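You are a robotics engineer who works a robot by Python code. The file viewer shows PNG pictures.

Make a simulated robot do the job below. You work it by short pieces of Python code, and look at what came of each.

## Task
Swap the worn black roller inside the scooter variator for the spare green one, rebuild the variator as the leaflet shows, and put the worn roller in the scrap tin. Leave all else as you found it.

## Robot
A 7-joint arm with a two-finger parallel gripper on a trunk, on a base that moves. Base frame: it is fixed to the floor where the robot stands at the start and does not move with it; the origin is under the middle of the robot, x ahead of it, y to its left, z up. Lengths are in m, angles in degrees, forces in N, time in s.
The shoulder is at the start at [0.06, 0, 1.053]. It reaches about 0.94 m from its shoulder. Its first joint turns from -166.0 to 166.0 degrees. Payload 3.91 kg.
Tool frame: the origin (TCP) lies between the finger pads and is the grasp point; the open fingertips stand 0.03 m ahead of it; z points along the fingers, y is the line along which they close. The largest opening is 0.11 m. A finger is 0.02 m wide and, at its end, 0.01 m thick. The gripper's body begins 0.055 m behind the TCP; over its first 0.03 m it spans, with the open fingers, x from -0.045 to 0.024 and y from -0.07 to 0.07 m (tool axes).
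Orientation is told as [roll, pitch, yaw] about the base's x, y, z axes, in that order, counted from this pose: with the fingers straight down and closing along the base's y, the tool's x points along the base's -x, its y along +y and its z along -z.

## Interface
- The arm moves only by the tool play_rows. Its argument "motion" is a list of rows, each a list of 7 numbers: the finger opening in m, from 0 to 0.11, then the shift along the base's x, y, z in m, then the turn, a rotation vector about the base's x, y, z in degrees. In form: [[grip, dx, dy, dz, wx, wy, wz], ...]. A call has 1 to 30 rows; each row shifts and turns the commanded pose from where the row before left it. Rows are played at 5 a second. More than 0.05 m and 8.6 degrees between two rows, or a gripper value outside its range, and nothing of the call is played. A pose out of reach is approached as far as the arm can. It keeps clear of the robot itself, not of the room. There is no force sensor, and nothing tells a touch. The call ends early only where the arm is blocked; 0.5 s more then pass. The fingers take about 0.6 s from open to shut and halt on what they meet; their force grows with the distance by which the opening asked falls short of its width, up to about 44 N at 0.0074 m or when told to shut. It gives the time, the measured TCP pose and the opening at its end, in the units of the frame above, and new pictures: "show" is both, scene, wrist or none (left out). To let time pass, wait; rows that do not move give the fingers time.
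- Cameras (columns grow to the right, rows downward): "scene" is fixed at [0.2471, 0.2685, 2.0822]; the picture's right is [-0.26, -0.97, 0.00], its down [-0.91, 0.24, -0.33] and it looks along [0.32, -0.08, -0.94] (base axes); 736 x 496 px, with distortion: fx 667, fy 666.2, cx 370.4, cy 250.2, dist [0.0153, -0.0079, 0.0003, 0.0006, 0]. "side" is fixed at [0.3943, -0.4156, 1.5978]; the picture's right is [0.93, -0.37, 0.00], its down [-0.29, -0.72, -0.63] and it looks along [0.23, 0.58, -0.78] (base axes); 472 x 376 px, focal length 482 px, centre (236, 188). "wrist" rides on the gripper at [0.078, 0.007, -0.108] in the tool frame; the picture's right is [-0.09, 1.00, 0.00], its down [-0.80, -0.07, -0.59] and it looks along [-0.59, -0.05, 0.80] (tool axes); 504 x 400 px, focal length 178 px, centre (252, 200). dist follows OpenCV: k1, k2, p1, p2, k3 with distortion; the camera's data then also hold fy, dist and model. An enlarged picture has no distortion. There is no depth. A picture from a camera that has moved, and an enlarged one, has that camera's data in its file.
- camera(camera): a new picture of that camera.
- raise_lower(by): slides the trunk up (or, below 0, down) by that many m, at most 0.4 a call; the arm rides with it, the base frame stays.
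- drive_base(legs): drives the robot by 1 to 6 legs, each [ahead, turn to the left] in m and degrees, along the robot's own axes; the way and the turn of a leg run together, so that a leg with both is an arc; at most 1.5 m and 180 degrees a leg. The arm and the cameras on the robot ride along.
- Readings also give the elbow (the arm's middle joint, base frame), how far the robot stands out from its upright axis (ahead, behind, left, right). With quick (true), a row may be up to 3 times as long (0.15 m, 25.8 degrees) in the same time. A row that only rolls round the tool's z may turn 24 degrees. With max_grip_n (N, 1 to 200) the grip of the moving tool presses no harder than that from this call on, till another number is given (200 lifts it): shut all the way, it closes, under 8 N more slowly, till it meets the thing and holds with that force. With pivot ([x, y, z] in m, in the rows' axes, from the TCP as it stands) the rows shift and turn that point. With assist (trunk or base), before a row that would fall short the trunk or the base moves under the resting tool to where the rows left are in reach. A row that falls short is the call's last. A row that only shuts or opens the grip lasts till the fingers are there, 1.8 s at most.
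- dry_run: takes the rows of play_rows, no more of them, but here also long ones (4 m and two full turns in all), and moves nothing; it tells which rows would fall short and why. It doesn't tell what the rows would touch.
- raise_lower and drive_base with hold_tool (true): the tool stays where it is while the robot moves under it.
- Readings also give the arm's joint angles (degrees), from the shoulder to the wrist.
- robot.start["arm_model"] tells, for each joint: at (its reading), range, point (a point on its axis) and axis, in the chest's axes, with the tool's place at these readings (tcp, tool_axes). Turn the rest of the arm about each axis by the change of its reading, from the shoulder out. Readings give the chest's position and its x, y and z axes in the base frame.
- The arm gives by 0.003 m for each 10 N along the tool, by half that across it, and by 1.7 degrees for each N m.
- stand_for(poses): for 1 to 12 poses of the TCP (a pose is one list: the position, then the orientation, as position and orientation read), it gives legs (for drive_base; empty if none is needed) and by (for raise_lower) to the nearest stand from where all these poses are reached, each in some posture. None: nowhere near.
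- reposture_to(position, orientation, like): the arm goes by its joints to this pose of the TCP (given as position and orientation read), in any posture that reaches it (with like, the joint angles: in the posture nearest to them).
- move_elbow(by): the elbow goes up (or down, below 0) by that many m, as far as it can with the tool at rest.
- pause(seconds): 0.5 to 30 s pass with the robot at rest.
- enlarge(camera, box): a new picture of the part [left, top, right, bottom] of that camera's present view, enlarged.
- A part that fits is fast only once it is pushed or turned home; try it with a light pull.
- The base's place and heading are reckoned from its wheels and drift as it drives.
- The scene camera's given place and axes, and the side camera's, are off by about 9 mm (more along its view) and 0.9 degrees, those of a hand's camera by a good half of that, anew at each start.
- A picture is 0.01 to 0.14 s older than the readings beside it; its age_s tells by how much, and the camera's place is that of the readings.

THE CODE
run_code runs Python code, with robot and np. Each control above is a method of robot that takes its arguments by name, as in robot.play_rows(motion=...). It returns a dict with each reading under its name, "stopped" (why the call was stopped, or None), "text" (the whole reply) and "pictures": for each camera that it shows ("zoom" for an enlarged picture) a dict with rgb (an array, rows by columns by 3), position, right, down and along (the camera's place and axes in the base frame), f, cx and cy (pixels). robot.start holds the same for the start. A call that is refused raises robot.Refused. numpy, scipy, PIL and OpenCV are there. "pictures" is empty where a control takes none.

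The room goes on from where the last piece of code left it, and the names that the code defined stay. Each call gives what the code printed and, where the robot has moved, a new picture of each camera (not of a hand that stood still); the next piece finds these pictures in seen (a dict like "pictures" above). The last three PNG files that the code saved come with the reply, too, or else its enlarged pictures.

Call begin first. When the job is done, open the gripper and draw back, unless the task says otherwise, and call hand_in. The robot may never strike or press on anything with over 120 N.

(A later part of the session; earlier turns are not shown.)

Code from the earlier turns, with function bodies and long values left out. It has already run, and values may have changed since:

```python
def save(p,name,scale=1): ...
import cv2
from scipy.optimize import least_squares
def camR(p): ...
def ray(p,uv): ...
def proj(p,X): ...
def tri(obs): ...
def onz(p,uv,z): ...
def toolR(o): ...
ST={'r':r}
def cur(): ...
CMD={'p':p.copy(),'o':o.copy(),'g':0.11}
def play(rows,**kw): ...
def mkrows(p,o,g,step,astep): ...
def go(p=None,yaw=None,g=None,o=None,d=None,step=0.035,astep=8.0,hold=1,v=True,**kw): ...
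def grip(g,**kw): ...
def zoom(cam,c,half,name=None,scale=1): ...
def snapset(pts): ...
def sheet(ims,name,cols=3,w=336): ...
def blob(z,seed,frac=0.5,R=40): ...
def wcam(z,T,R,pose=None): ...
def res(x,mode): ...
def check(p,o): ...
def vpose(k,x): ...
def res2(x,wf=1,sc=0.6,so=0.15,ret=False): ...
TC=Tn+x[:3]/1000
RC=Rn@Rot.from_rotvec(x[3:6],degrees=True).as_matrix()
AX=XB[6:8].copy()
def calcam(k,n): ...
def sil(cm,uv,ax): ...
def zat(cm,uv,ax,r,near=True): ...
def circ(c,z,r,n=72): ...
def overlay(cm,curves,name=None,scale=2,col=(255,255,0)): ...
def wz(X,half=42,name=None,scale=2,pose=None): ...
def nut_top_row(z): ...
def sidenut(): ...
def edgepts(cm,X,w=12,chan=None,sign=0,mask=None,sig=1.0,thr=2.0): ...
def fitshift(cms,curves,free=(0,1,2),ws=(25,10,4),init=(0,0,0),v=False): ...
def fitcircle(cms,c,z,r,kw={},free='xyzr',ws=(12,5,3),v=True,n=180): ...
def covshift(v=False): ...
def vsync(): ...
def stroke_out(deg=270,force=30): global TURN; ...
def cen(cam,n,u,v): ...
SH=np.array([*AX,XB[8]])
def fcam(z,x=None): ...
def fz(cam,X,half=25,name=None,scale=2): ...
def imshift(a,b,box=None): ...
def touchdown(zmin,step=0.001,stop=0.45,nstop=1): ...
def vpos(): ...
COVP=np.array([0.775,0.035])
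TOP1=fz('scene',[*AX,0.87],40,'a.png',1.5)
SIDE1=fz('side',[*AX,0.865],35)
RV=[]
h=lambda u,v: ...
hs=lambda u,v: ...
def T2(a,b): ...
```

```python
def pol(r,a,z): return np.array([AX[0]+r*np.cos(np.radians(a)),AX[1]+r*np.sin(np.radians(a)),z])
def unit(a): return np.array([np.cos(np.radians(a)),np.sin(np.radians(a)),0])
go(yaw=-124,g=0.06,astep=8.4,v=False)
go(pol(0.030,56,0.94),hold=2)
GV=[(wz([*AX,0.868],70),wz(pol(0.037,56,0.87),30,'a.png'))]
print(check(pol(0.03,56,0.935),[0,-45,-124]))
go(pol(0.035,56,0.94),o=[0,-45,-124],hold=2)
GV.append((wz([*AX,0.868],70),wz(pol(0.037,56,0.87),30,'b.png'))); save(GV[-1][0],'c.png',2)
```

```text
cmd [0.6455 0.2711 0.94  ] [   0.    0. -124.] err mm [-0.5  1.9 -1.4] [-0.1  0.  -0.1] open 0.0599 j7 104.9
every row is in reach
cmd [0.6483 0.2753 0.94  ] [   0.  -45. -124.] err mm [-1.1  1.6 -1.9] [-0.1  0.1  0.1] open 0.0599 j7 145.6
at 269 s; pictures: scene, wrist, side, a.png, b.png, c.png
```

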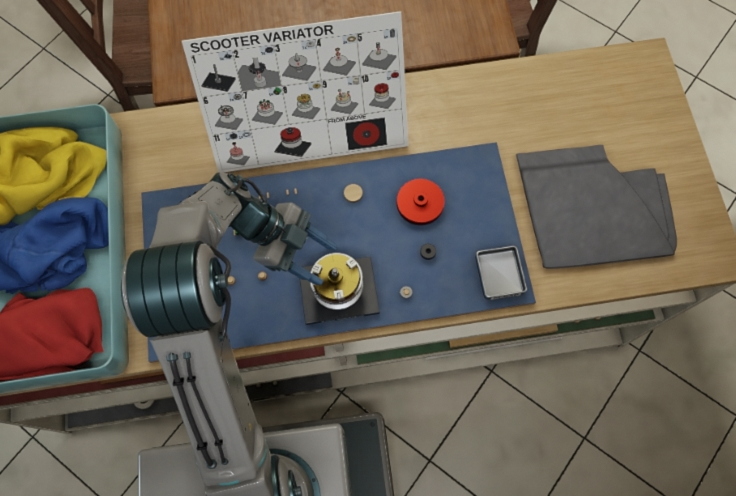

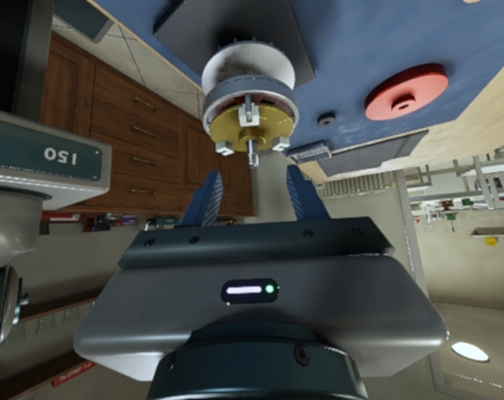

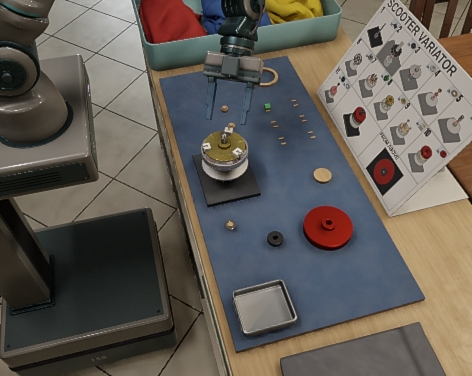

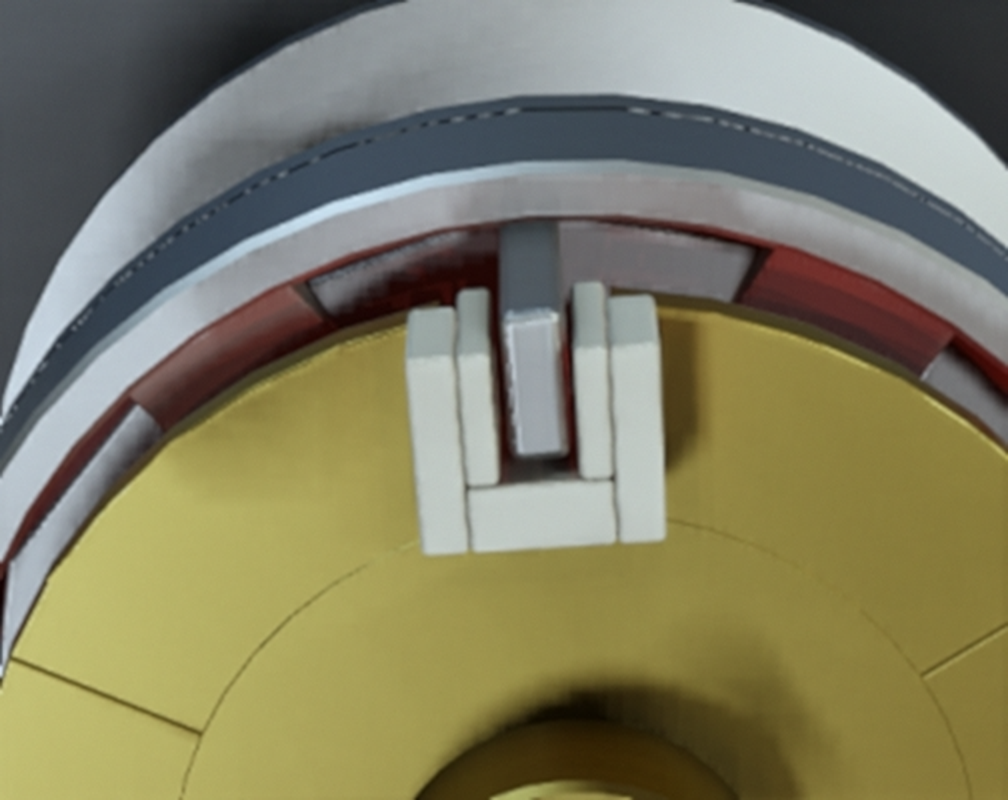

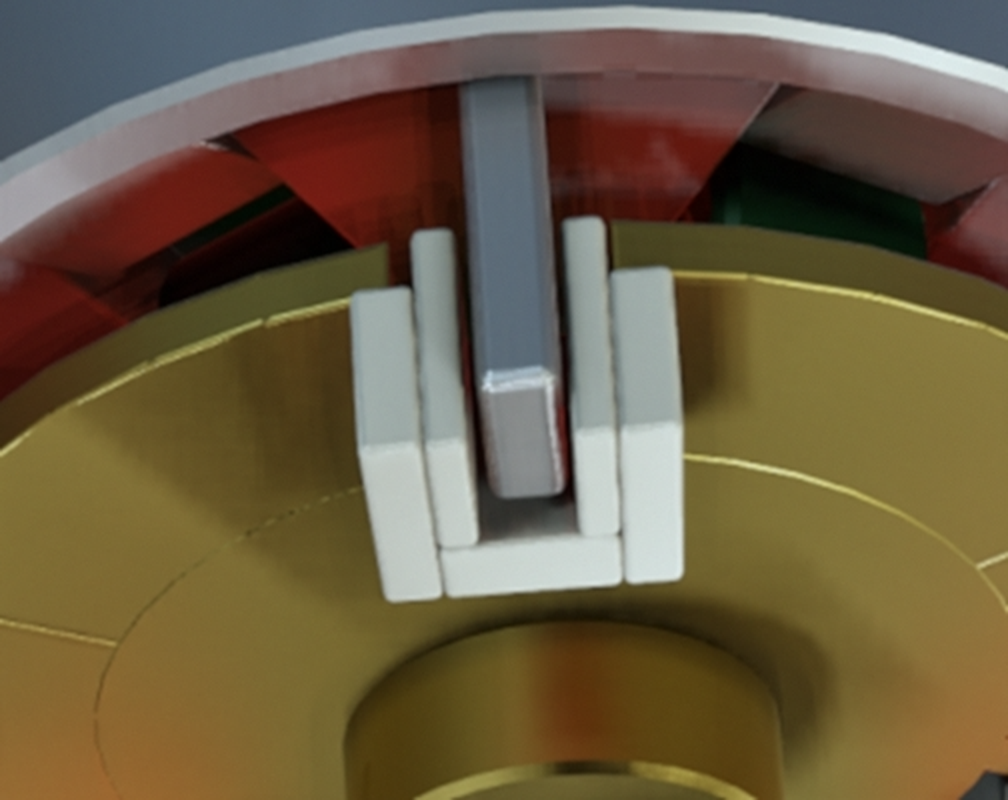

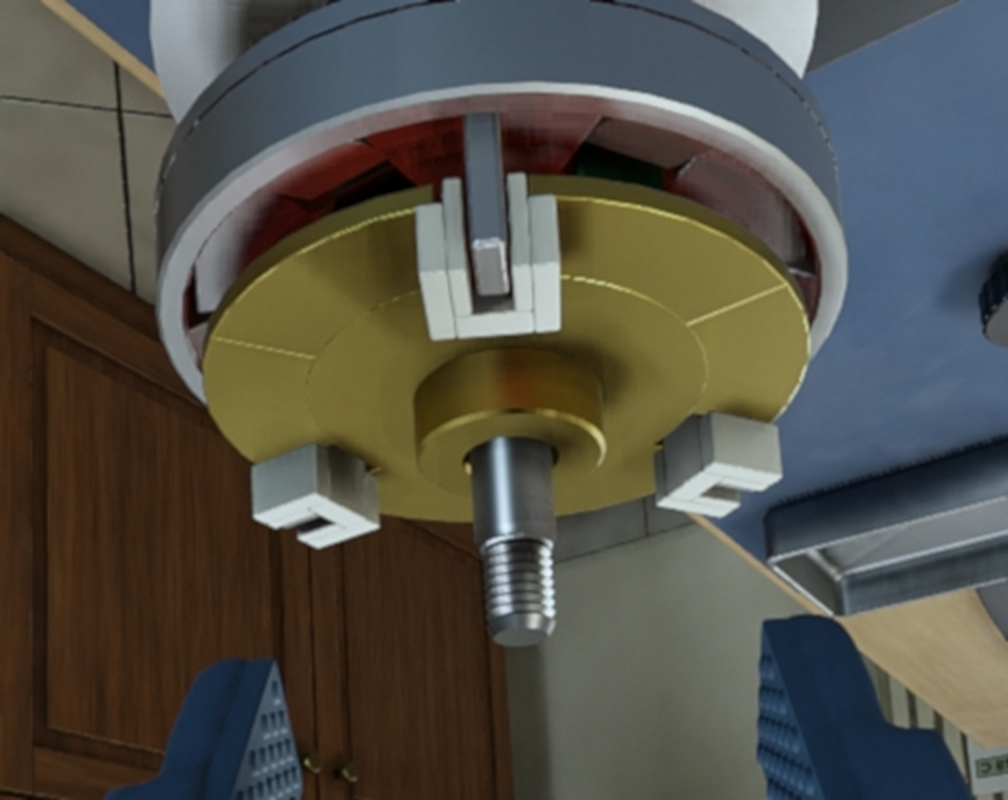

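```python
views={'R0':(RV[0],0),'R1':(RV[1],1),'G0z':(GV[0][1],2),'G1w':(GV[1][0],3),'G1z':(GV[1][1],3)}
ob={'tip':{'R0':(492,505),'R1':(510,523),'G1w':(520,631)},
'i1':{'R0':(567,558),'R1':(714,323),'G1w':(690,325),'G1z':(976,568),'G0z':(924,677)},'o1':{'R0':(598,634),'R1':(817,288),'G1w':(786,286)},
'i2':{'R0':(637,208),'R1':(332,267),'G1w':(315,357),'G1z':(115,644),'G0z':(202,735)},'o2':{'R0':(713,117),'R1':(243,198),'G1w':(215,339),'G0z':(12,659)},
'i3':{'R0':(278,352),'R1':(477,585)},'o3':{'R0':(175,338),'R1':(466,664)},
'gOL':{'G0z':(407,359),'G1z':(361,447),'R1':(502,66)},'gOR':{'G0z':(661,343),'G1z':(682,423),'R1':(635,86)},'gIL':{'G0z':(424,554),'G1z':(389,601),'R1':(484,181)},'gIR':{'G0z':(666,540),'G1z':(683,579),'R1':(613,204)},
'rOL':{'G0z':(504,313),'G1z':(483,377)},'rOR':{'G0z':(558,311),'G1z':(554,372)},'rIL':{'G0z':(517,456),'G1z':(499,497)},'rIR':{'G0z':(566,453),'G1z':(564,493)},
'sL':{'G0z':(499,484),'G1z':(479,543)},'sR':{'G0z':(580,481),'G1z':(578,537)},'tL':{'G0z':(459,291),'G1z':(412,230)},'tR':{'G0z':(604,283),'G1z':(603,217)},'fL':{'G0z':(409,310),'G1z':(351,294)},'fR':{'G0z':(653,296),'G1z':(674,268)}}
def vcam(cm,e):
    p,o=cm['cmd']; return wcam(cm,TC,RC,(p+e[:3]/1000,o+e[3:]))
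pn=[n for n in ob if n!='tip']; vv=[RV[0],RV[1],GV[0][1],GV[1][1]]
def f(x):
    E=x[:24].reshape(4,6); P=dict(zip(pn,x[24:].reshape(-1,3)/1000)); P['tip']=SH; out=[]
    for n in ob:
        for v,c in ob[n].items():
            cm,k=views[v]; out+=list((proj(vcam(cm,E[k]),P[n])-np.array(c)/2)/0.8)
    for k in range(4):
        out+=list((E[k,:3]-(vv[k]['meas'][0]-vv[k]['cmd'][0])*1000)/1.0)+list(E[k,3:]/0.2)
    return np.array(out)
x0=np.concatenate([np.zeros(24)]+[tri([(views[v][0],np.array(c)/2) for v,c in ob[n].items()])[0]*1000 for n in pn])
s=least_squares(f,x0); print(s.cost,np.round(s.x[:24].reshape(4,6),2)); E=s.x[:24].reshape(4,6)
P=dict(zip(pn,s.x[24:].reshape(-1,3)/1000))
for n,X in P.items():
    q=X-[*AX,0]; print(n,'r %.2f t %.2f z %.2f'%(q@unit(56)*1000,q@unit(146)*1000,X[2]*1000),' pol %.2f %.2f'%(np.hypot(*q[:2])*1000,np.degrees(np.arctan2(q[1],q[0]))))
cA=[vcam(RV[0],E[0]),vcam(RV[1],E[1]),vcam(GV[0][0],E[2]),vcam(GV[1][0],E[3])]
c=vcam(GV[1][1],E[3]); 
for uv in [(387,243),(613,220)]:
    o,d=ray(c,np.array(uv)/2); z=zat(c,np.array(uv)/2,AX,0.0437); X=onz(c,np.array(uv)/2,z); print('notch',(X-[*AX,0])@unit(146)*1000,z)
c=cA[3]; print('rim R',sil(c,hs(158,230),AX),sil(c,hs(846,250),AX),'z',zat(c,hs(520,83),AX,0.0494),zat(c,hs(520,92),AX,0.0489),'hub R',sil(c,hs(416,420),AX),sil(c,hs(605,420),AX),zat(c,hs(515,349),AX,0.0135),zat(c,hs(515,412),AX,0.0133),'shaft R',sil(c,hs(471,480),AX),sil(c,hs(554,480),AX),zat(c,hs(515,535),AX,0.006))
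```

```text
19.772971450084803 [[ 2.69  0.8  -1.15 -0.09 -0.15 -0.14]
 [ 0.01  0.54 -0.8   0.01  0.03 -0.15]
 [-1.49  1.63 -1.57 -0.07 -0.02  0.06]
 [-0.03  0.86 -0.63  0.16 -0.05  0.25]]
i1 r 14.71 t -25.17 z 867.05  pol 29.16 -3.69
o1 r 21.55 t -37.28 z 867.05  pol 43.06 -3.97
i2 r 14.36 t 25.34 z 866.67  pol 29.13 116.46
o2 r 21.34 t 37.36 z 866.85  pol 43.03 116.27
i3 r -28.95 t -0.04 z 867.65  pol 28.95 -123.93
o3 r -42.59 t -0.22 z 867.92  pol 42.59 -123.70
gOL r 43.40 t 7.58 z 875.00  pol 44.05 65.91
gOR r 43.32 t -8.04 z 875.29  pol 44.06 45.48
gIL r 30.53 t 7.77 z 875.36  pol 31.50 70.28
gIR r 30.23 t -7.80 z 875.46  pol 31.22 41.52
rOL r 45.15 t 1.37 z 873.15  pol 45.18 57.74
rOR r 44.98 t -2.01 z 873.11  pol 45.02 53.44
rIL r 35.90 t 1.35 z 873.48  pol 35.93 58.15
rIR r 35.87 t -1.89 z 873.57  pol 35.92 52.98
sL r 34.89 t 2.58 z 875.27  pol 34.98 60.23
sR r 34.66 t -2.52 z 875.30  pol 34.75 51.84
tL r 43.37 t 4.45 z 863.71  pol 43.60 61.86
tR r 43.13 t -4.94 z 863.83  pol 43.41 49.47
fL r 43.60 t 7.61 z 866.99  pol 44.26 65.90
fR r 43.13 t -8.13 z 866.92  pol 43.89 45.33
notch 5.727974262066892 0.8642426922339925
notch -5.3989299743184125 0.8642170114666916
rim R 0.048751824714637286 0.04939574350534539 z 0.8574532241365083 0.8581332940695898 hub R 0.013415536330296882 0.014011960449574886 0.8674729090633075 0.8765222216216791 shaft R 0.005966479420603533 0.006020519538064589 0.8908473694423017
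at 269 s; pictures: none, as the robot has not moved
```

```python
GOLD=dict(chan=(0.3,0.7,-1.0),sign=-1)
def silh(cm,c,r,zb,zt,n=180):
    X=circ(c,zt,r,n); nr=(X[:,:2]-np.array(c[:2]))/r; face=np.sum(nr*(cm['position'][:2]-X[:,:2]),1)>0; X[face,2]=zb; return X
# refine the plate radius and centre
for r_ in [0.0428,0.0430,0.0432,0.0434]:
    print(r_,[np.round(fitshift(c,[(silh(c,AX,r_,0.8641,0.8670),GOLD)],ws=(8,4))*1000,2) for c in cA])
RIM=fitcircle(cA[:3],AX,0.858,0.0492,dict(chan=(0.4,0.4,0.2),sign=-1),ws=(5,3,2))
overlay(cA[0],[circ(RIM,RIM[2],RIM[3]),(silh(cA[0],AX,0.0431,0.8641,0.867),(255,0,255))],'a.png')
go(pol(0.037,56,0.94),o=[0,0,-124],g=0.028,hold=2)
```

```text
0.0428 [array([-0.47,  0.1 ,  1.9 ]), array([0.24, 0.53, 2.03]), array([0.07, 0.28, 0.73]), array([1.08, 1.42, 0.98])]
0.043 [array([-0.13, -0.06,  1.02]), array([0.08, 0.18, 1.14]), array([-0.23, -0.14, -0.13]), array([0.62, 0.78, 0.54])]
0.0432 [array([ 0.2 , -0.23,  0.13]), array([-0.07, -0.16,  0.25]), array([-0.54, -0.56, -0.99]), array([0.15, 0.13, 0.1 ])]
0.0434 [array([ 0.53, -0.39, -0.76]), array([-0.23, -0.51, -0.64]), array([-0.84, -0.98, -1.86]), array([-0.3 , -0.51, -0.34])]
circle mm [628.92 246.15 857.63  49.16] inl 310 / 341
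cmd [0.6494 0.2769 0.94  ] [   0.    0. -124.] err mm [ 0.6  0.9 -1.1] [0.2 0.3 0.1] open 0.0277 j7 105.2
at 271 s; pictures: scene, wrist, side, a.png
```

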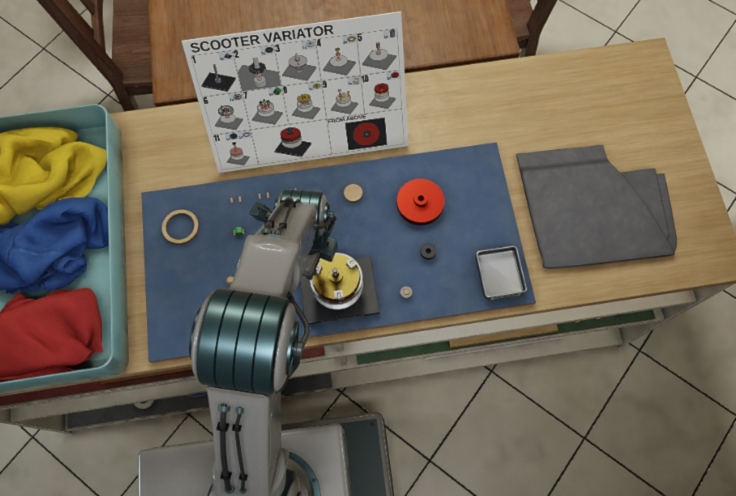

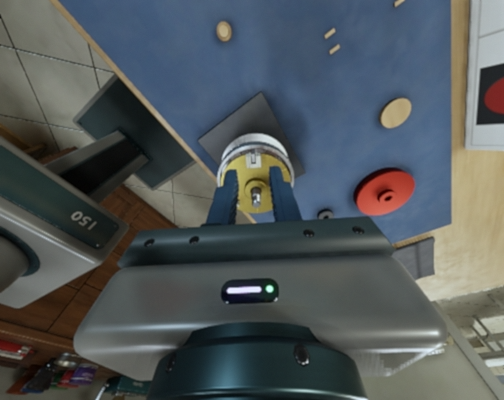

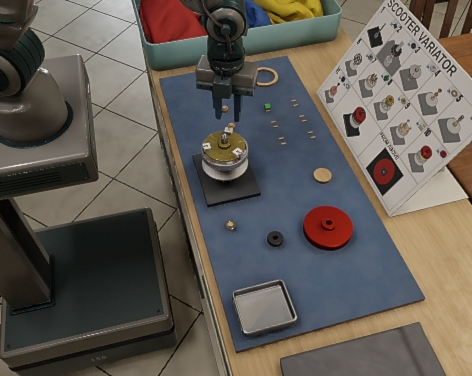

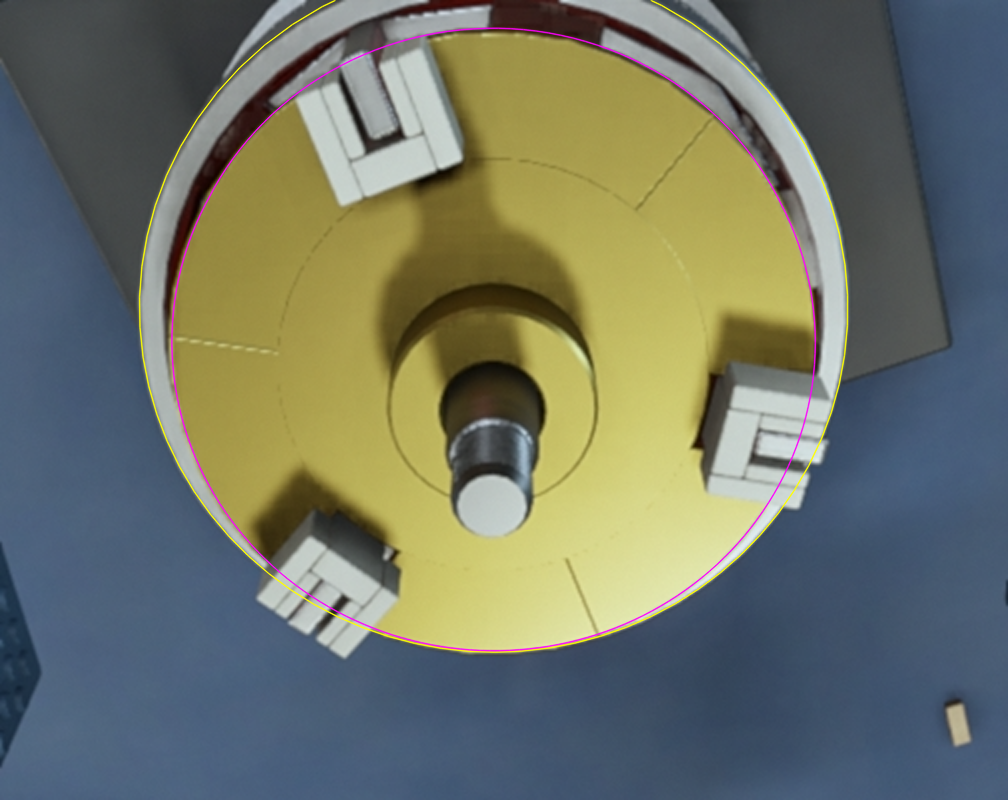

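```python
def handmask(cm,op=None):
    op=ST['r']['opening'] if op is None else op
    c=dict(position=TC,right=RC[:,0],down=RC[:,1],along=RC[:,2],f=cm['f'],cx=cm['cx'],cy=cm['cy'])
    m=np.zeros(cm['rgb'].shape[:2],np.uint8)
    for s in (-1,1):
        for (y1,z0,z1) in [(0.0115,0.005,0.0315),(0.017,-0.06,0.011)]:
            P=np.array([[x,s*(op/2+y),z] for x in (-0.0105,0.0115) for y in (-0.0005,y1) for z in (z0,z1)])
            cv2.fillConvexPoly(m,cv2.convexHull(proj(c,P).astype(np.int32)),1)
    P=np.array([[x,y,z] for x in (-0.03,0.024) for y in (-0.07,0.07) for z in (-0.054,-0.085)])
    cv2.fillConvexPoly(m,cv2.convexHull(proj(c,P).astype(np.int32)),1)
    return cv2.dilate(m,np.ones((9,9),np.uint8))>0
def unmasked(cm,X,m):
    p=np.round(proj(cm,X)).astype(int); H,W=m.shape
    return ~m[np.clip(p[:,1],0,H-1),np.clip(p[:,0],0,W-1)]
def rect(c,a,r0,r1,t0,t1,z,n=1):
    "rectangle in the frame at angle a about centre c"
    C=[np.array([c[0],c[1],z])+r*unit(a)+t*unit(a+90) for r,t in [(r0,t0),(r1,t0),(r1,t1),(r0,t1),(r0,t0)]]
    return np.concatenate([np.linspace(C[i],C[i+1],n,endpoint=False) for i in range(4)]+[C[-1][None]])
def gshape(c,a,dz=0):
    return [rect(c,a,0.0304,0.04335,-0.0078,0.0078,0.8753+dz),rect(c,a,0.0348,0.04335,-0.00255,0.00255,0.8753+dz)]
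def ribshape(a): return [rect(AX,a,0.0359,0.0451,-0.0017,0.0017,0.8733)]
RIBS=[56,176,-64]
def varshift(plate=True,v=True,ws=(14,7,3)):
    cm=wz([*AX,0.862],64); m=handmask(cm); cur_=[]
    X=circ(RIM,RIM[2],RIM[3],240); cur_.append((X,dict(chan=(0.4,0.4,0.2),sign=-1,mask=unmasked(cm,X,m))))
    if plate:
        X=silh(cm,AX,0.0432,0.8641,0.867,240); cur_.append((X,dict(**GOLD,mask=unmasked(cm,X,m))))
        d=fitshift(cm,cur_[1:],ws=ws[:2],init=CMD['p']-cur()[0]); d=fitshift(cm,cur_,ws=ws[2:]*2,init=d,v=v)
    else: d=fitshift(cm,cur_,ws=ws,v=v,init=CMD['p']-cur()[0])
    return d,cm
def vsync2(**kw):
    d,cm=varshift(**kw); CMD['p']=CMD['p']-d; cm['position']=cm['position']-d; return cm
def rt(p,a): q=np.array(p)-[*AX,0]; return np.round(np.array([q@unit(a),q@unit(a+90),p[2]])*1000,2)
cm=vsync2(); print(rt(CMD['p'],56))
go(pol(0.0369,56,0.912),step=0.008,hold=3); cm=vsync2(); print(rt(CMD['p'],56))
overlay(cm,[circ(RIM,RIM[2],RIM[3]),(silh(cm,AX,0.0432,0.8641,0.867),(255,0,255))],'a.png')
cm=wz(pol(0.037,56,0.873),25); overlay(cm,gshape(AX,56)+ribshape(56),'b.png',col=(255,0,0));
```

```text
fit shift mm [-0.21 -0.18  0.79] inl 148 / 210
[ 37.26  -0.07 939.21]
cmd [0.6494 0.2769 0.912 ] [   0.    0. -124.] err mm [-0.8 -0.4 -0.3] [0.2 0.3 0.1] open 0.0277 j7 106.7
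fit shift mm [-125.22 -180.27 -493.6 ] inl 11 / 19
[ 256.37   -3.   1405.6 ]
at 273 s; pictures: scene, wrist, side, a.png, b.png
```

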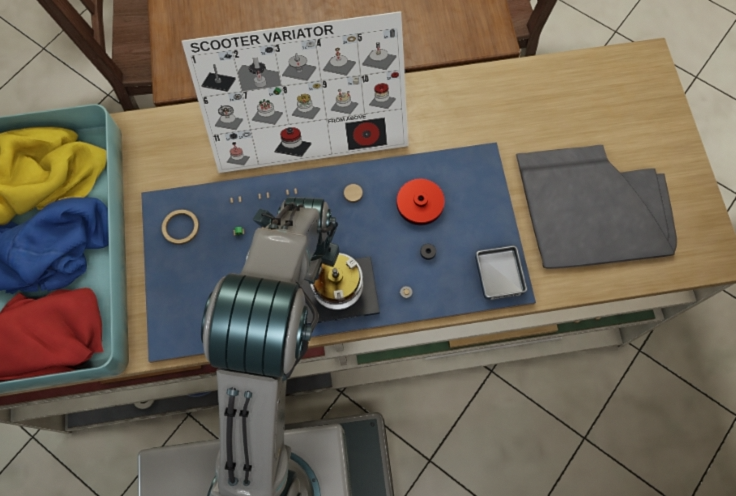

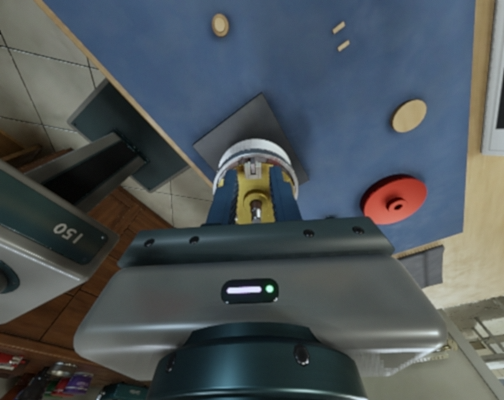

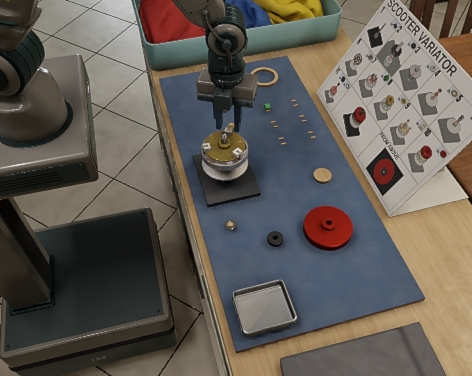

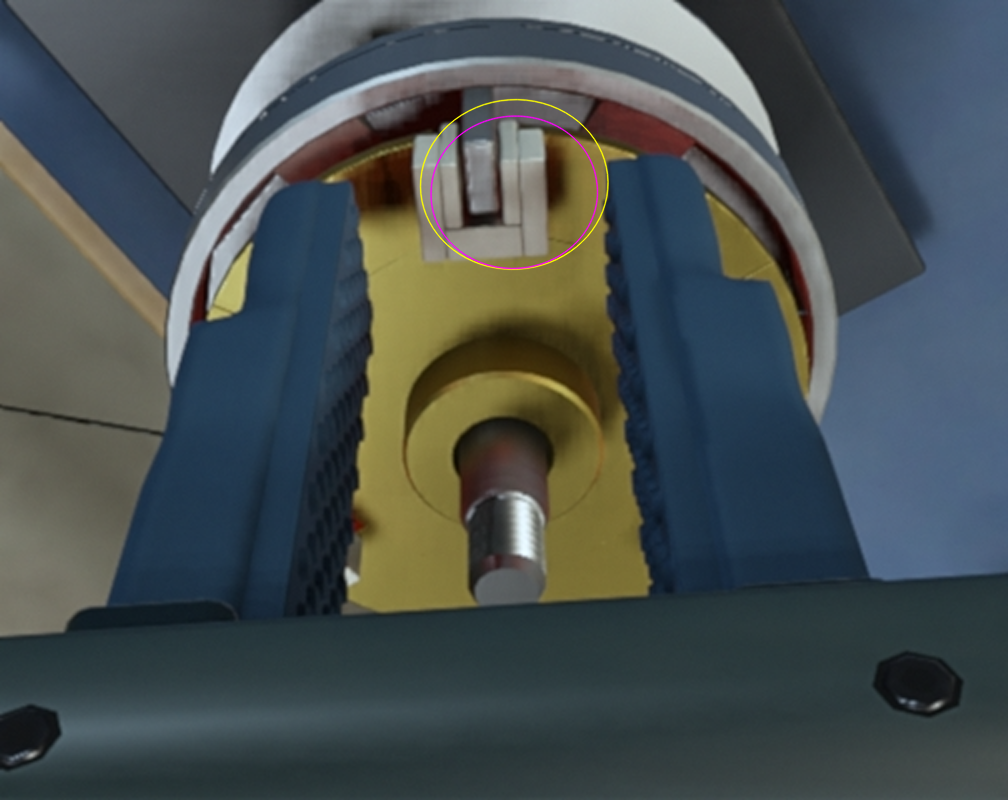

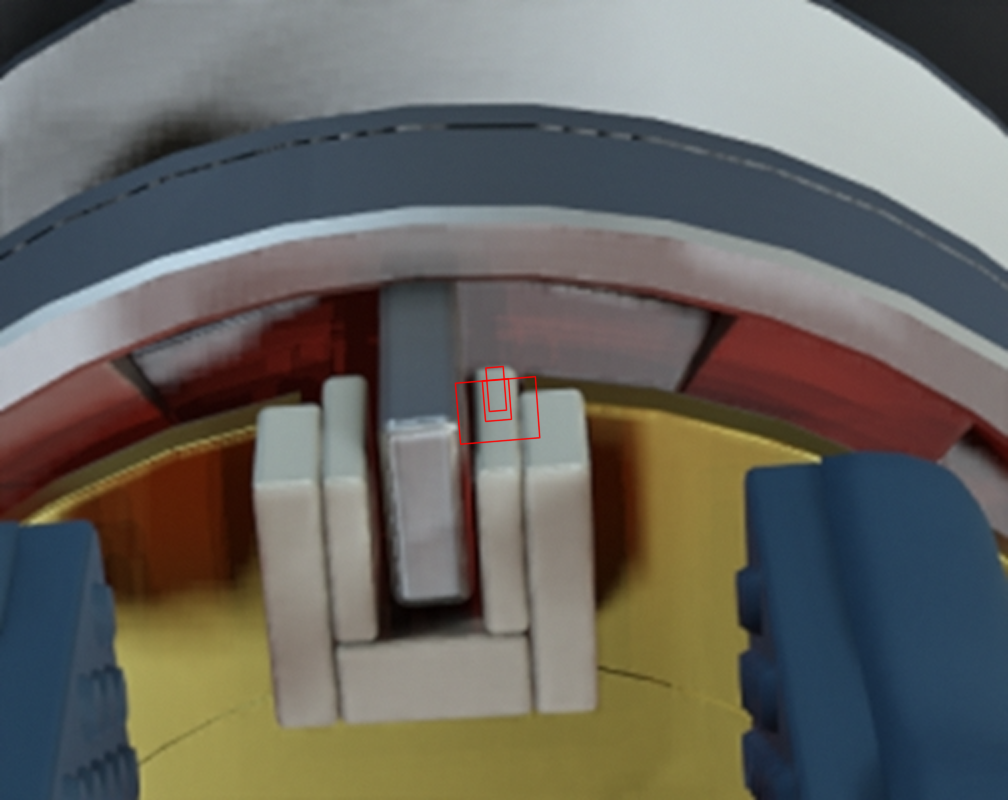

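```python
CMD['p']=pol(0.0369,56,0.912)
_go=go
def go(*a,**k):
    e=np.linalg.norm(CMD['p']-cur()[0])
    assert e<0.008,('tracked pose is off',e)
    return _go(*a,**k)
def fitshift(cms,curves,free=(0,1,2),ws=(25,10,4),init=(0,0,0),v=False,sp=3.0):
    if isinstance(cms,dict): cms=[cms]
    d=np.array(init,float); d0=d.copy(); fr=list(free)
    for w in ws:
        data=[]
        for cm in cms:
            for X,kw in curves:
                i,q,n=edgepts(cm,X+d,w=w,**kw)
                if len(i): data.append((cm,X[i],q,n))
        fs=max(0.7,w/6)
        def g(x):
            e=d.copy(); e[fr]=x/1000
            return np.concatenate([np.sum((proj(cm,X+e)-q)*n,1) for cm,X,q,n in data])
        def f(x):
            r=g(x); return np.concatenate([np.sign(r)*np.sqrt(np.log1p((r/fs)**2)),(x-d0[fr]*1000)/sp])
        s=least_squares(f,d[fr]*1000); d[fr]=s.x/1000
    r=g(s.x)
    if v: print('fit shift mm',np.round(d*1000,2),'inl',int((abs(r)<1).sum()),'/',len(r))
    assert np.linalg.norm(d-d0)<0.006,('fit ran off',d)
    return d
BR=dict(chan=(0.4,0.4,0.2),sign=-1)
HOLE=fitcircle(cA[:3],AX,0.8765,0.0067,dict(chan=(0.5,0.5,0),sign=1),free='zr',ws=(5,3,2),n=60)
def varshift(plate=True,v=True,ws=(9,5,3,2)):
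    cm=wz([*AX,0.862],64); m=handmask(cm); cur_=[]; init=(CMD['p']-cur()[0])*0.5
    X=circ(RIM,RIM[2],RIM[3],240); cur_.append((X,dict(**BR,mask=unmasked(cm,X,m),thr=4)))
    if plate:
        X=silh(cm,AX,0.0432,0.8641,0.867,240); cur_.append((X,dict(**GOLD,mask=unmasked(cm,X,m),thr=6)))
    return fitshift(cm,cur_,ws=ws,v=v,init=init),cm
d,cm=varshift(plate=False); d,cm=varshift(); print(rt(CMD['p']-d,56))
cm['position']=cm['position']-d
overlay(cm,[circ(RIM,RIM[2],RIM[3]),(silh(cm,AX,0.0432,0.8641,0.867),(255,0,255)),circ(AX,0.8765,0.0134),circ(AX,0.9028,0.004)],'a.png')
cm=wz(pol(0.037,56,0.873),25); cm['position']=cm['position']-d; overlay(cm,gshape(AX,56)+ribshape(56),'b.png',col=(255,0,0));
```

```text
circle mm [628.75 246.27 877.22   6.95] inl 126 / 130
fit shift mm [ 0.09  0.98 -1.27] inl 88 / 93
fit shift mm [ 0.09  0.97 -1.29] inl 88 / 94
[ 36.04  -0.46 913.29]
at 273 s; pictures: a.png, b.png
```

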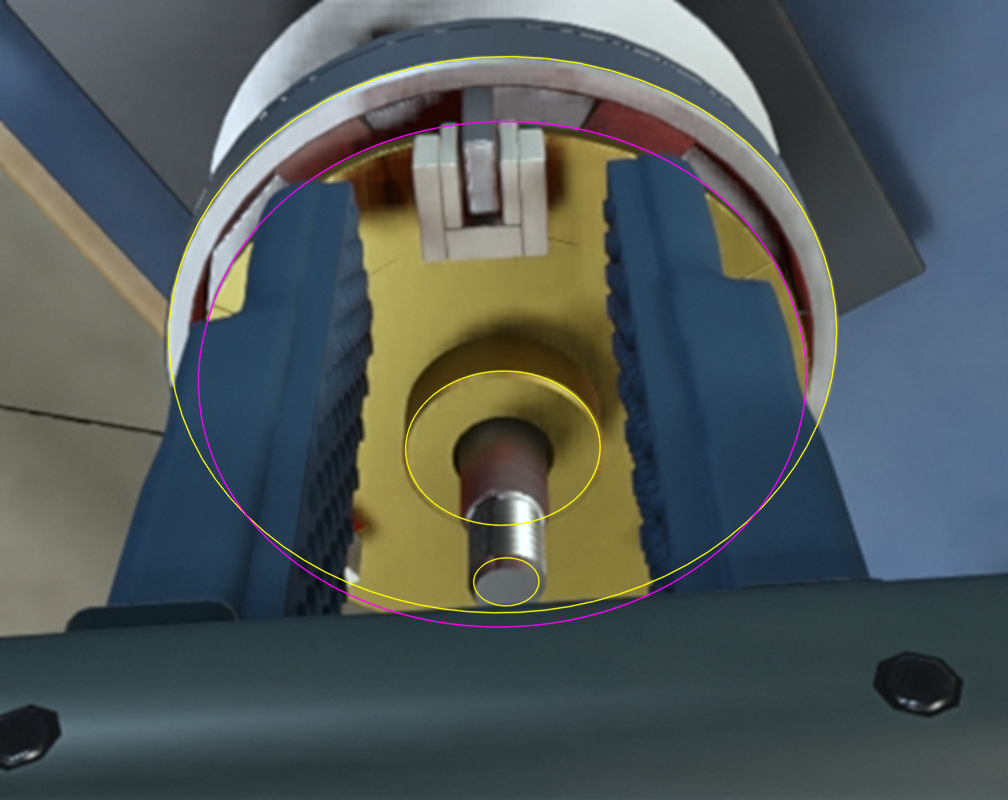

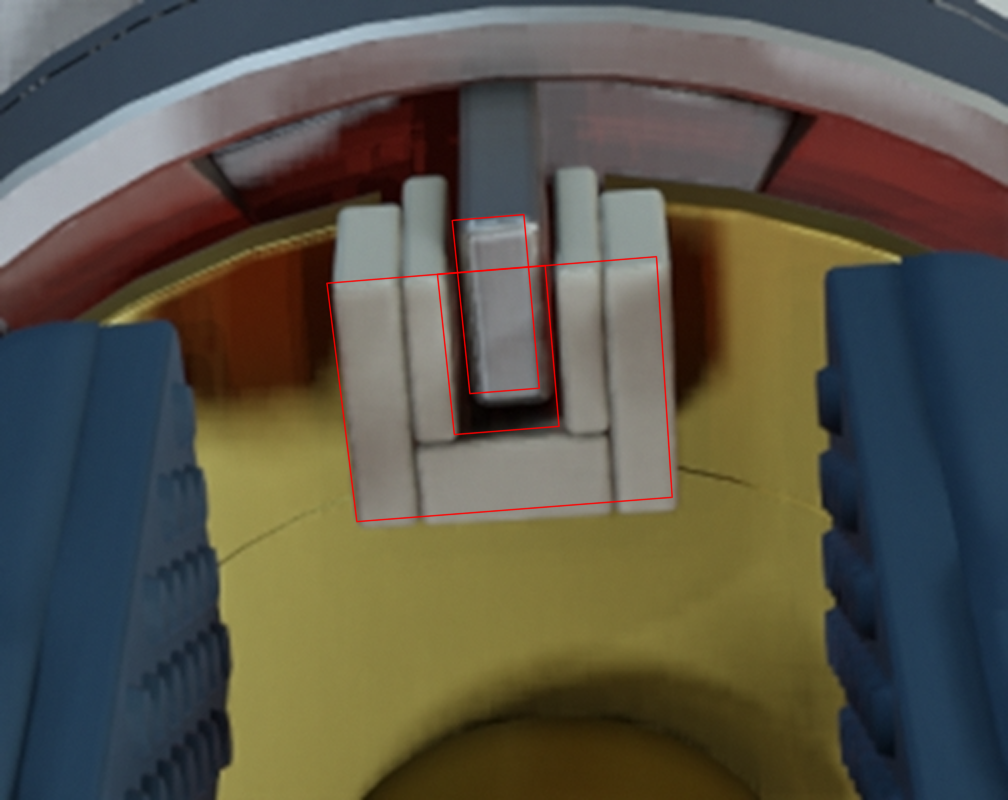

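```python
CMD['p']=CMD['p']-d
RIBS=[55.5,175.5,-64.5]
def servo(target,a,tol=(0.5,0.4,0.6),n=4,yaw=None,plate=True,step=0.005):
    for i in range(n):
        go(target,yaw=yaw,step=step,hold=3,v=False); cm=vsync2(v=False,plate=plate); e=rt(CMD['p'],a)-rt(target,a); print('  at',rt(CMD['p'],a),'err',np.round(e,2))
        if np.all(abs(e)<=tol): break
    return cm
a=RIBS[0]
servo(pol(0.0369,a,0.8997),a,yaw=a-180)
cm=wz(pol(0.037,a,0.873),25); overlay(cm,gshape(AX,a)+ribshape(a),'a.png',col=(255,0,0)); GPRE={0:cm}
grip(0.0,max_grip_n=10); vsync2(); print(rt(CMD['p'],a)); GSEAT={0:(CMD['p'].copy(),wz(pol(0.037,a,0.873),25))}
overlay(GSEAT[0][1],gshape(AX,a)+ribshape(a),'b.png',col=(255,0,0))
go(d=[0,0,0.005],step=0.0015,hold=3); wz(pol(0.037,a,0.873),25,name='c.png');
```

```text
at [ 35.99   0.08 898.05] err [-0.91  0.08 -1.65]
  at [ 37.02   0.44 898.91] err [ 0.12  0.44 -0.79]
  at [ 37.13   0.36 900.05] err [0.23 0.36 0.35]
grip 0.0 -> 0.0156 err mm [ 0.7  1.6 -0.9] None
fit shift mm [-0.17 -0.35 -0.67] inl 148 / 159
[ 37.51   0.42 900.72]
cmd [0.6497 0.2774 0.9057] [   0.     0.  -124.5] err mm [ 0.   1.4 -0.6] [-0.2  0.1  0.3] open 0.0156 j7 107.5
at 279 s; pictures: scene, wrist, side, a.png, b.png, c.png
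```

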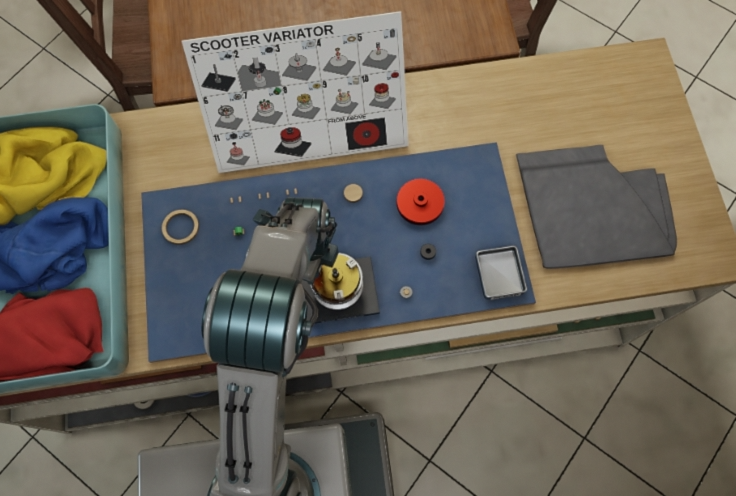

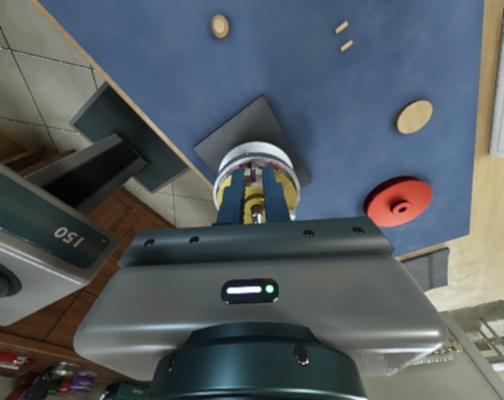

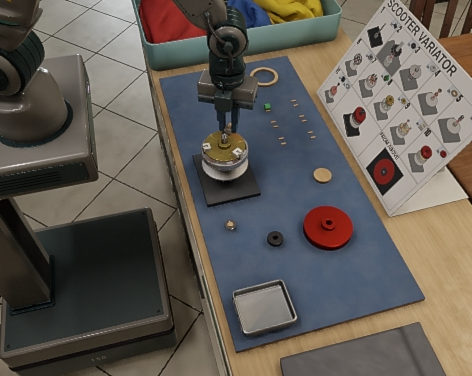

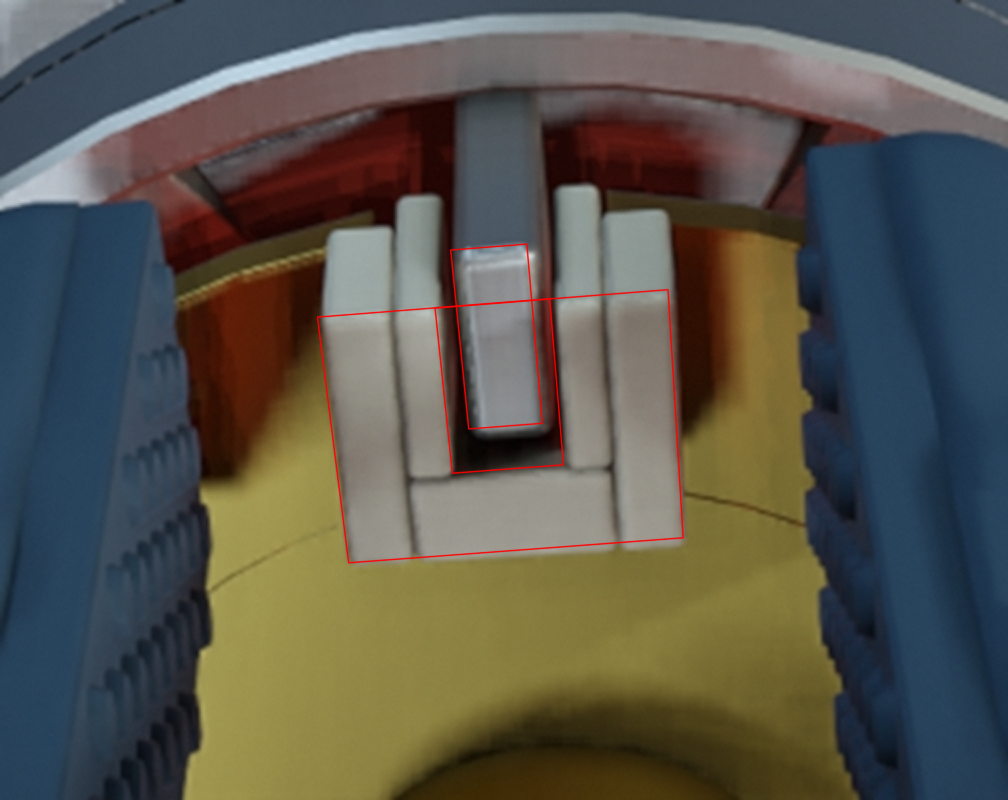

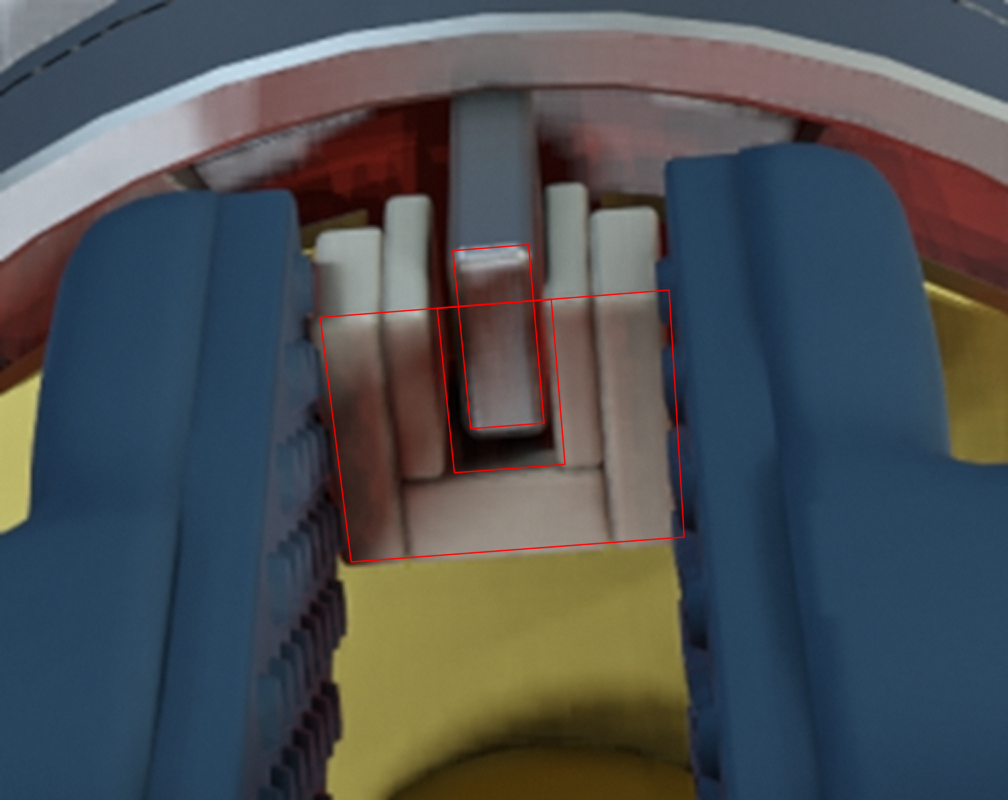

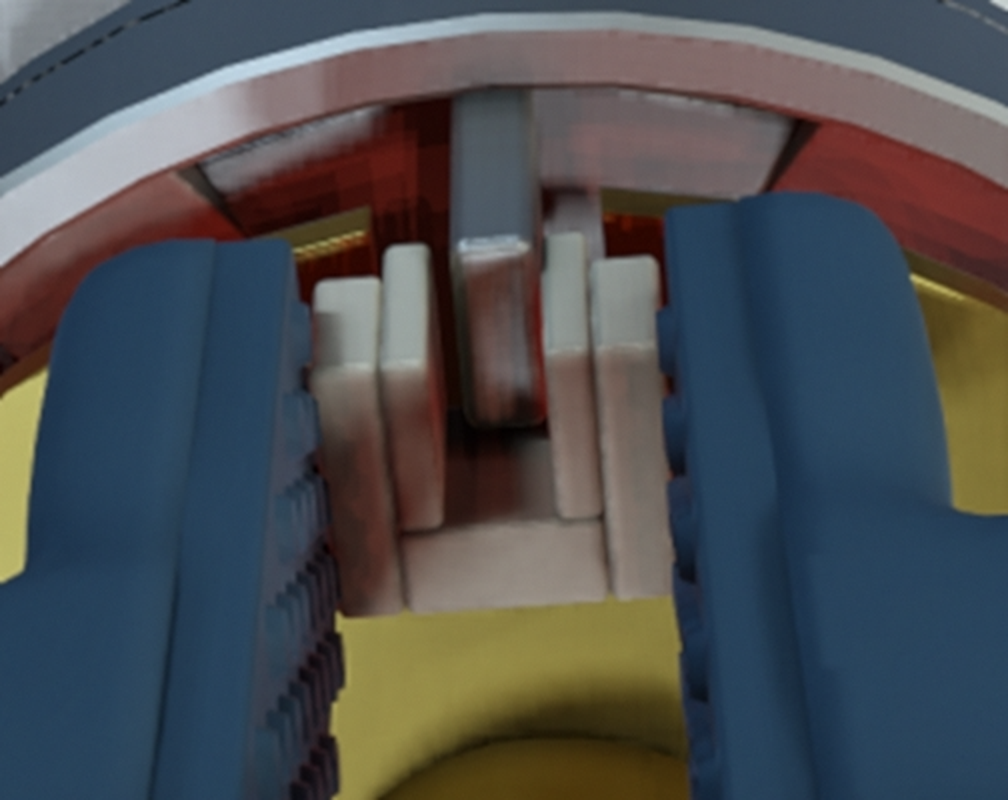

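```python
GP=[np.array([0.632,0.485]),np.array([0.648,0.420]),np.array([0.598,0.428])]; GY=-6.6; GPUT={}
def lift_guide():
    go(d=[0,0,0.012],step=0.002,v=False); go(d=[0,0,0.04],step=0.015,v=False)
def put_guide(k):
    go([*GP[k],0.958],yaw=GY,step=0.025); go([*GP[k],0.83],step=0.03,v=False); go([*GP[k],0.807],step=0.008,hold=3)
    o=touchdown(0.7945,step=0.0015,nstop=2)
    go(d=[0,0,0.002],hold=3,v=False); X=[*GP[k],0.772]; c1=wz(X,30); GPUT[k]=(CMD['p'].copy(),cur()[0],c1)
    grip(0.028); c2=wz(X,30); go(d=[0,0,0.025],step=0.006,hold=2); c3=wz(X,30)
    sheet([c1,c2,c3],'a.png',cols=3,w=500)
lift_guide(); put_guide(0)
```

```text
cmd [0.632 0.485 0.958] [ 0.   0.  -6.6] err mm [0.6 3.3 1.1] [-0.1  0.2  0.2] open 0.0156 j7 30.6
cmd [0.632 0.485 0.807] [ 0.   0.  -6.6] err mm [ 0.7  1.7 -0.8] [0.  0.3 0.1] open 0.0156 j7 50.1
touchdown [(np.float64(0.8055), 1.57), (np.float64(0.804), 1.8), (np.float64(0.8025), 1.08), (np.float64(0.801), 1.65), (np.float64(0.7995), 1.81), (np.float64(0.798), 0.47), (np.float64(0.7965), 0.04)] moved 8.42
grip 0.028 -> 0.0283 err mm [ 1.7  1.8 -2.8] None
cmd [0.632  0.485  0.8235] [ 0.   0.  -6.6] err mm [1.5 0.5 0.5] [0.  0.2 0.1] open 0.0283 j7 49.6
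at 296 s; pictures: scene, wrist, side, a.png
```

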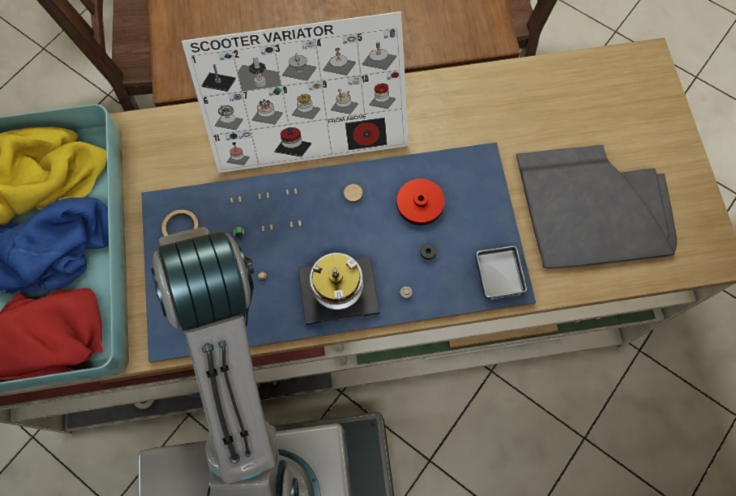

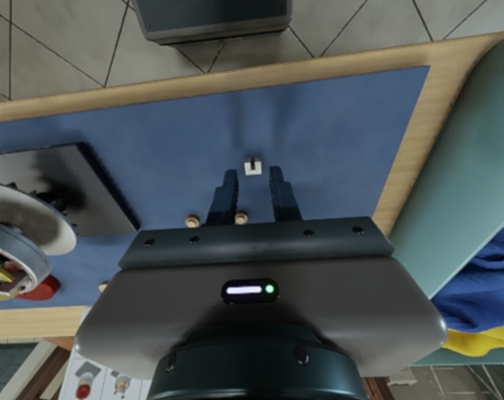

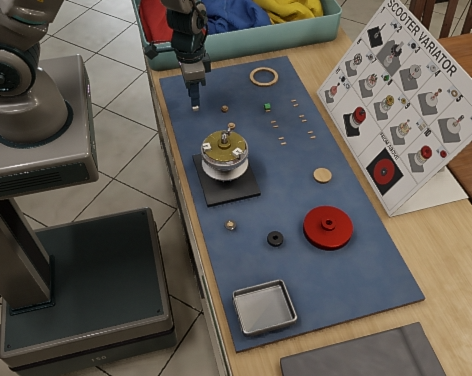

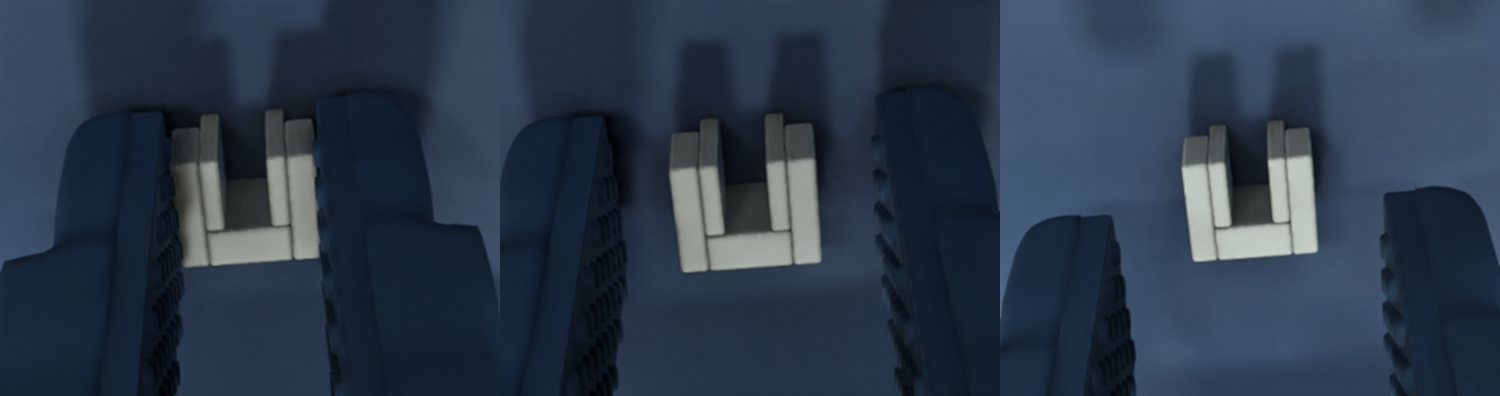

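```python
def approach_guide(k):
    a=RIBS[k]; yaw=a-180 if a>0 else a+180
    go([CMD['p'][0],CMD['p'][1],0.958],v=False); go(pol(0.0369,a,0.958),yaw=yaw,g=0.028,v=False); go(pol(0.0369,a,0.94),hold=3); vsync2()
    servo(pol(0.0369,a,0.912),a,tol=(1,1,1.5),n=2,step=0.008)
    cm=wz(pol(0.037,a,0.873),25); overlay(cm,gshape(AX,a)+ribshape(a),'a.png',col=(255,0,0))
approach_guide(1)
```

```text
cmd [0.592  0.2492 0.94  ] [ 0.   0.  -4.5] err mm [ 0.5  1.8 -0.5] [-0.2  0.3 -0.2] open 0.0283 j7 -8.1
fit shift mm [-1.17  0.05  1.13] inl 141 / 152
  at [ 35.2    0.18 912.91] err [-1.7   0.18  0.91]
  at [ 37.24  -0.05 912.26] err [ 0.34 -0.05  0.26]
at 303 s; pictures: scene, wrist, side, a.png
```

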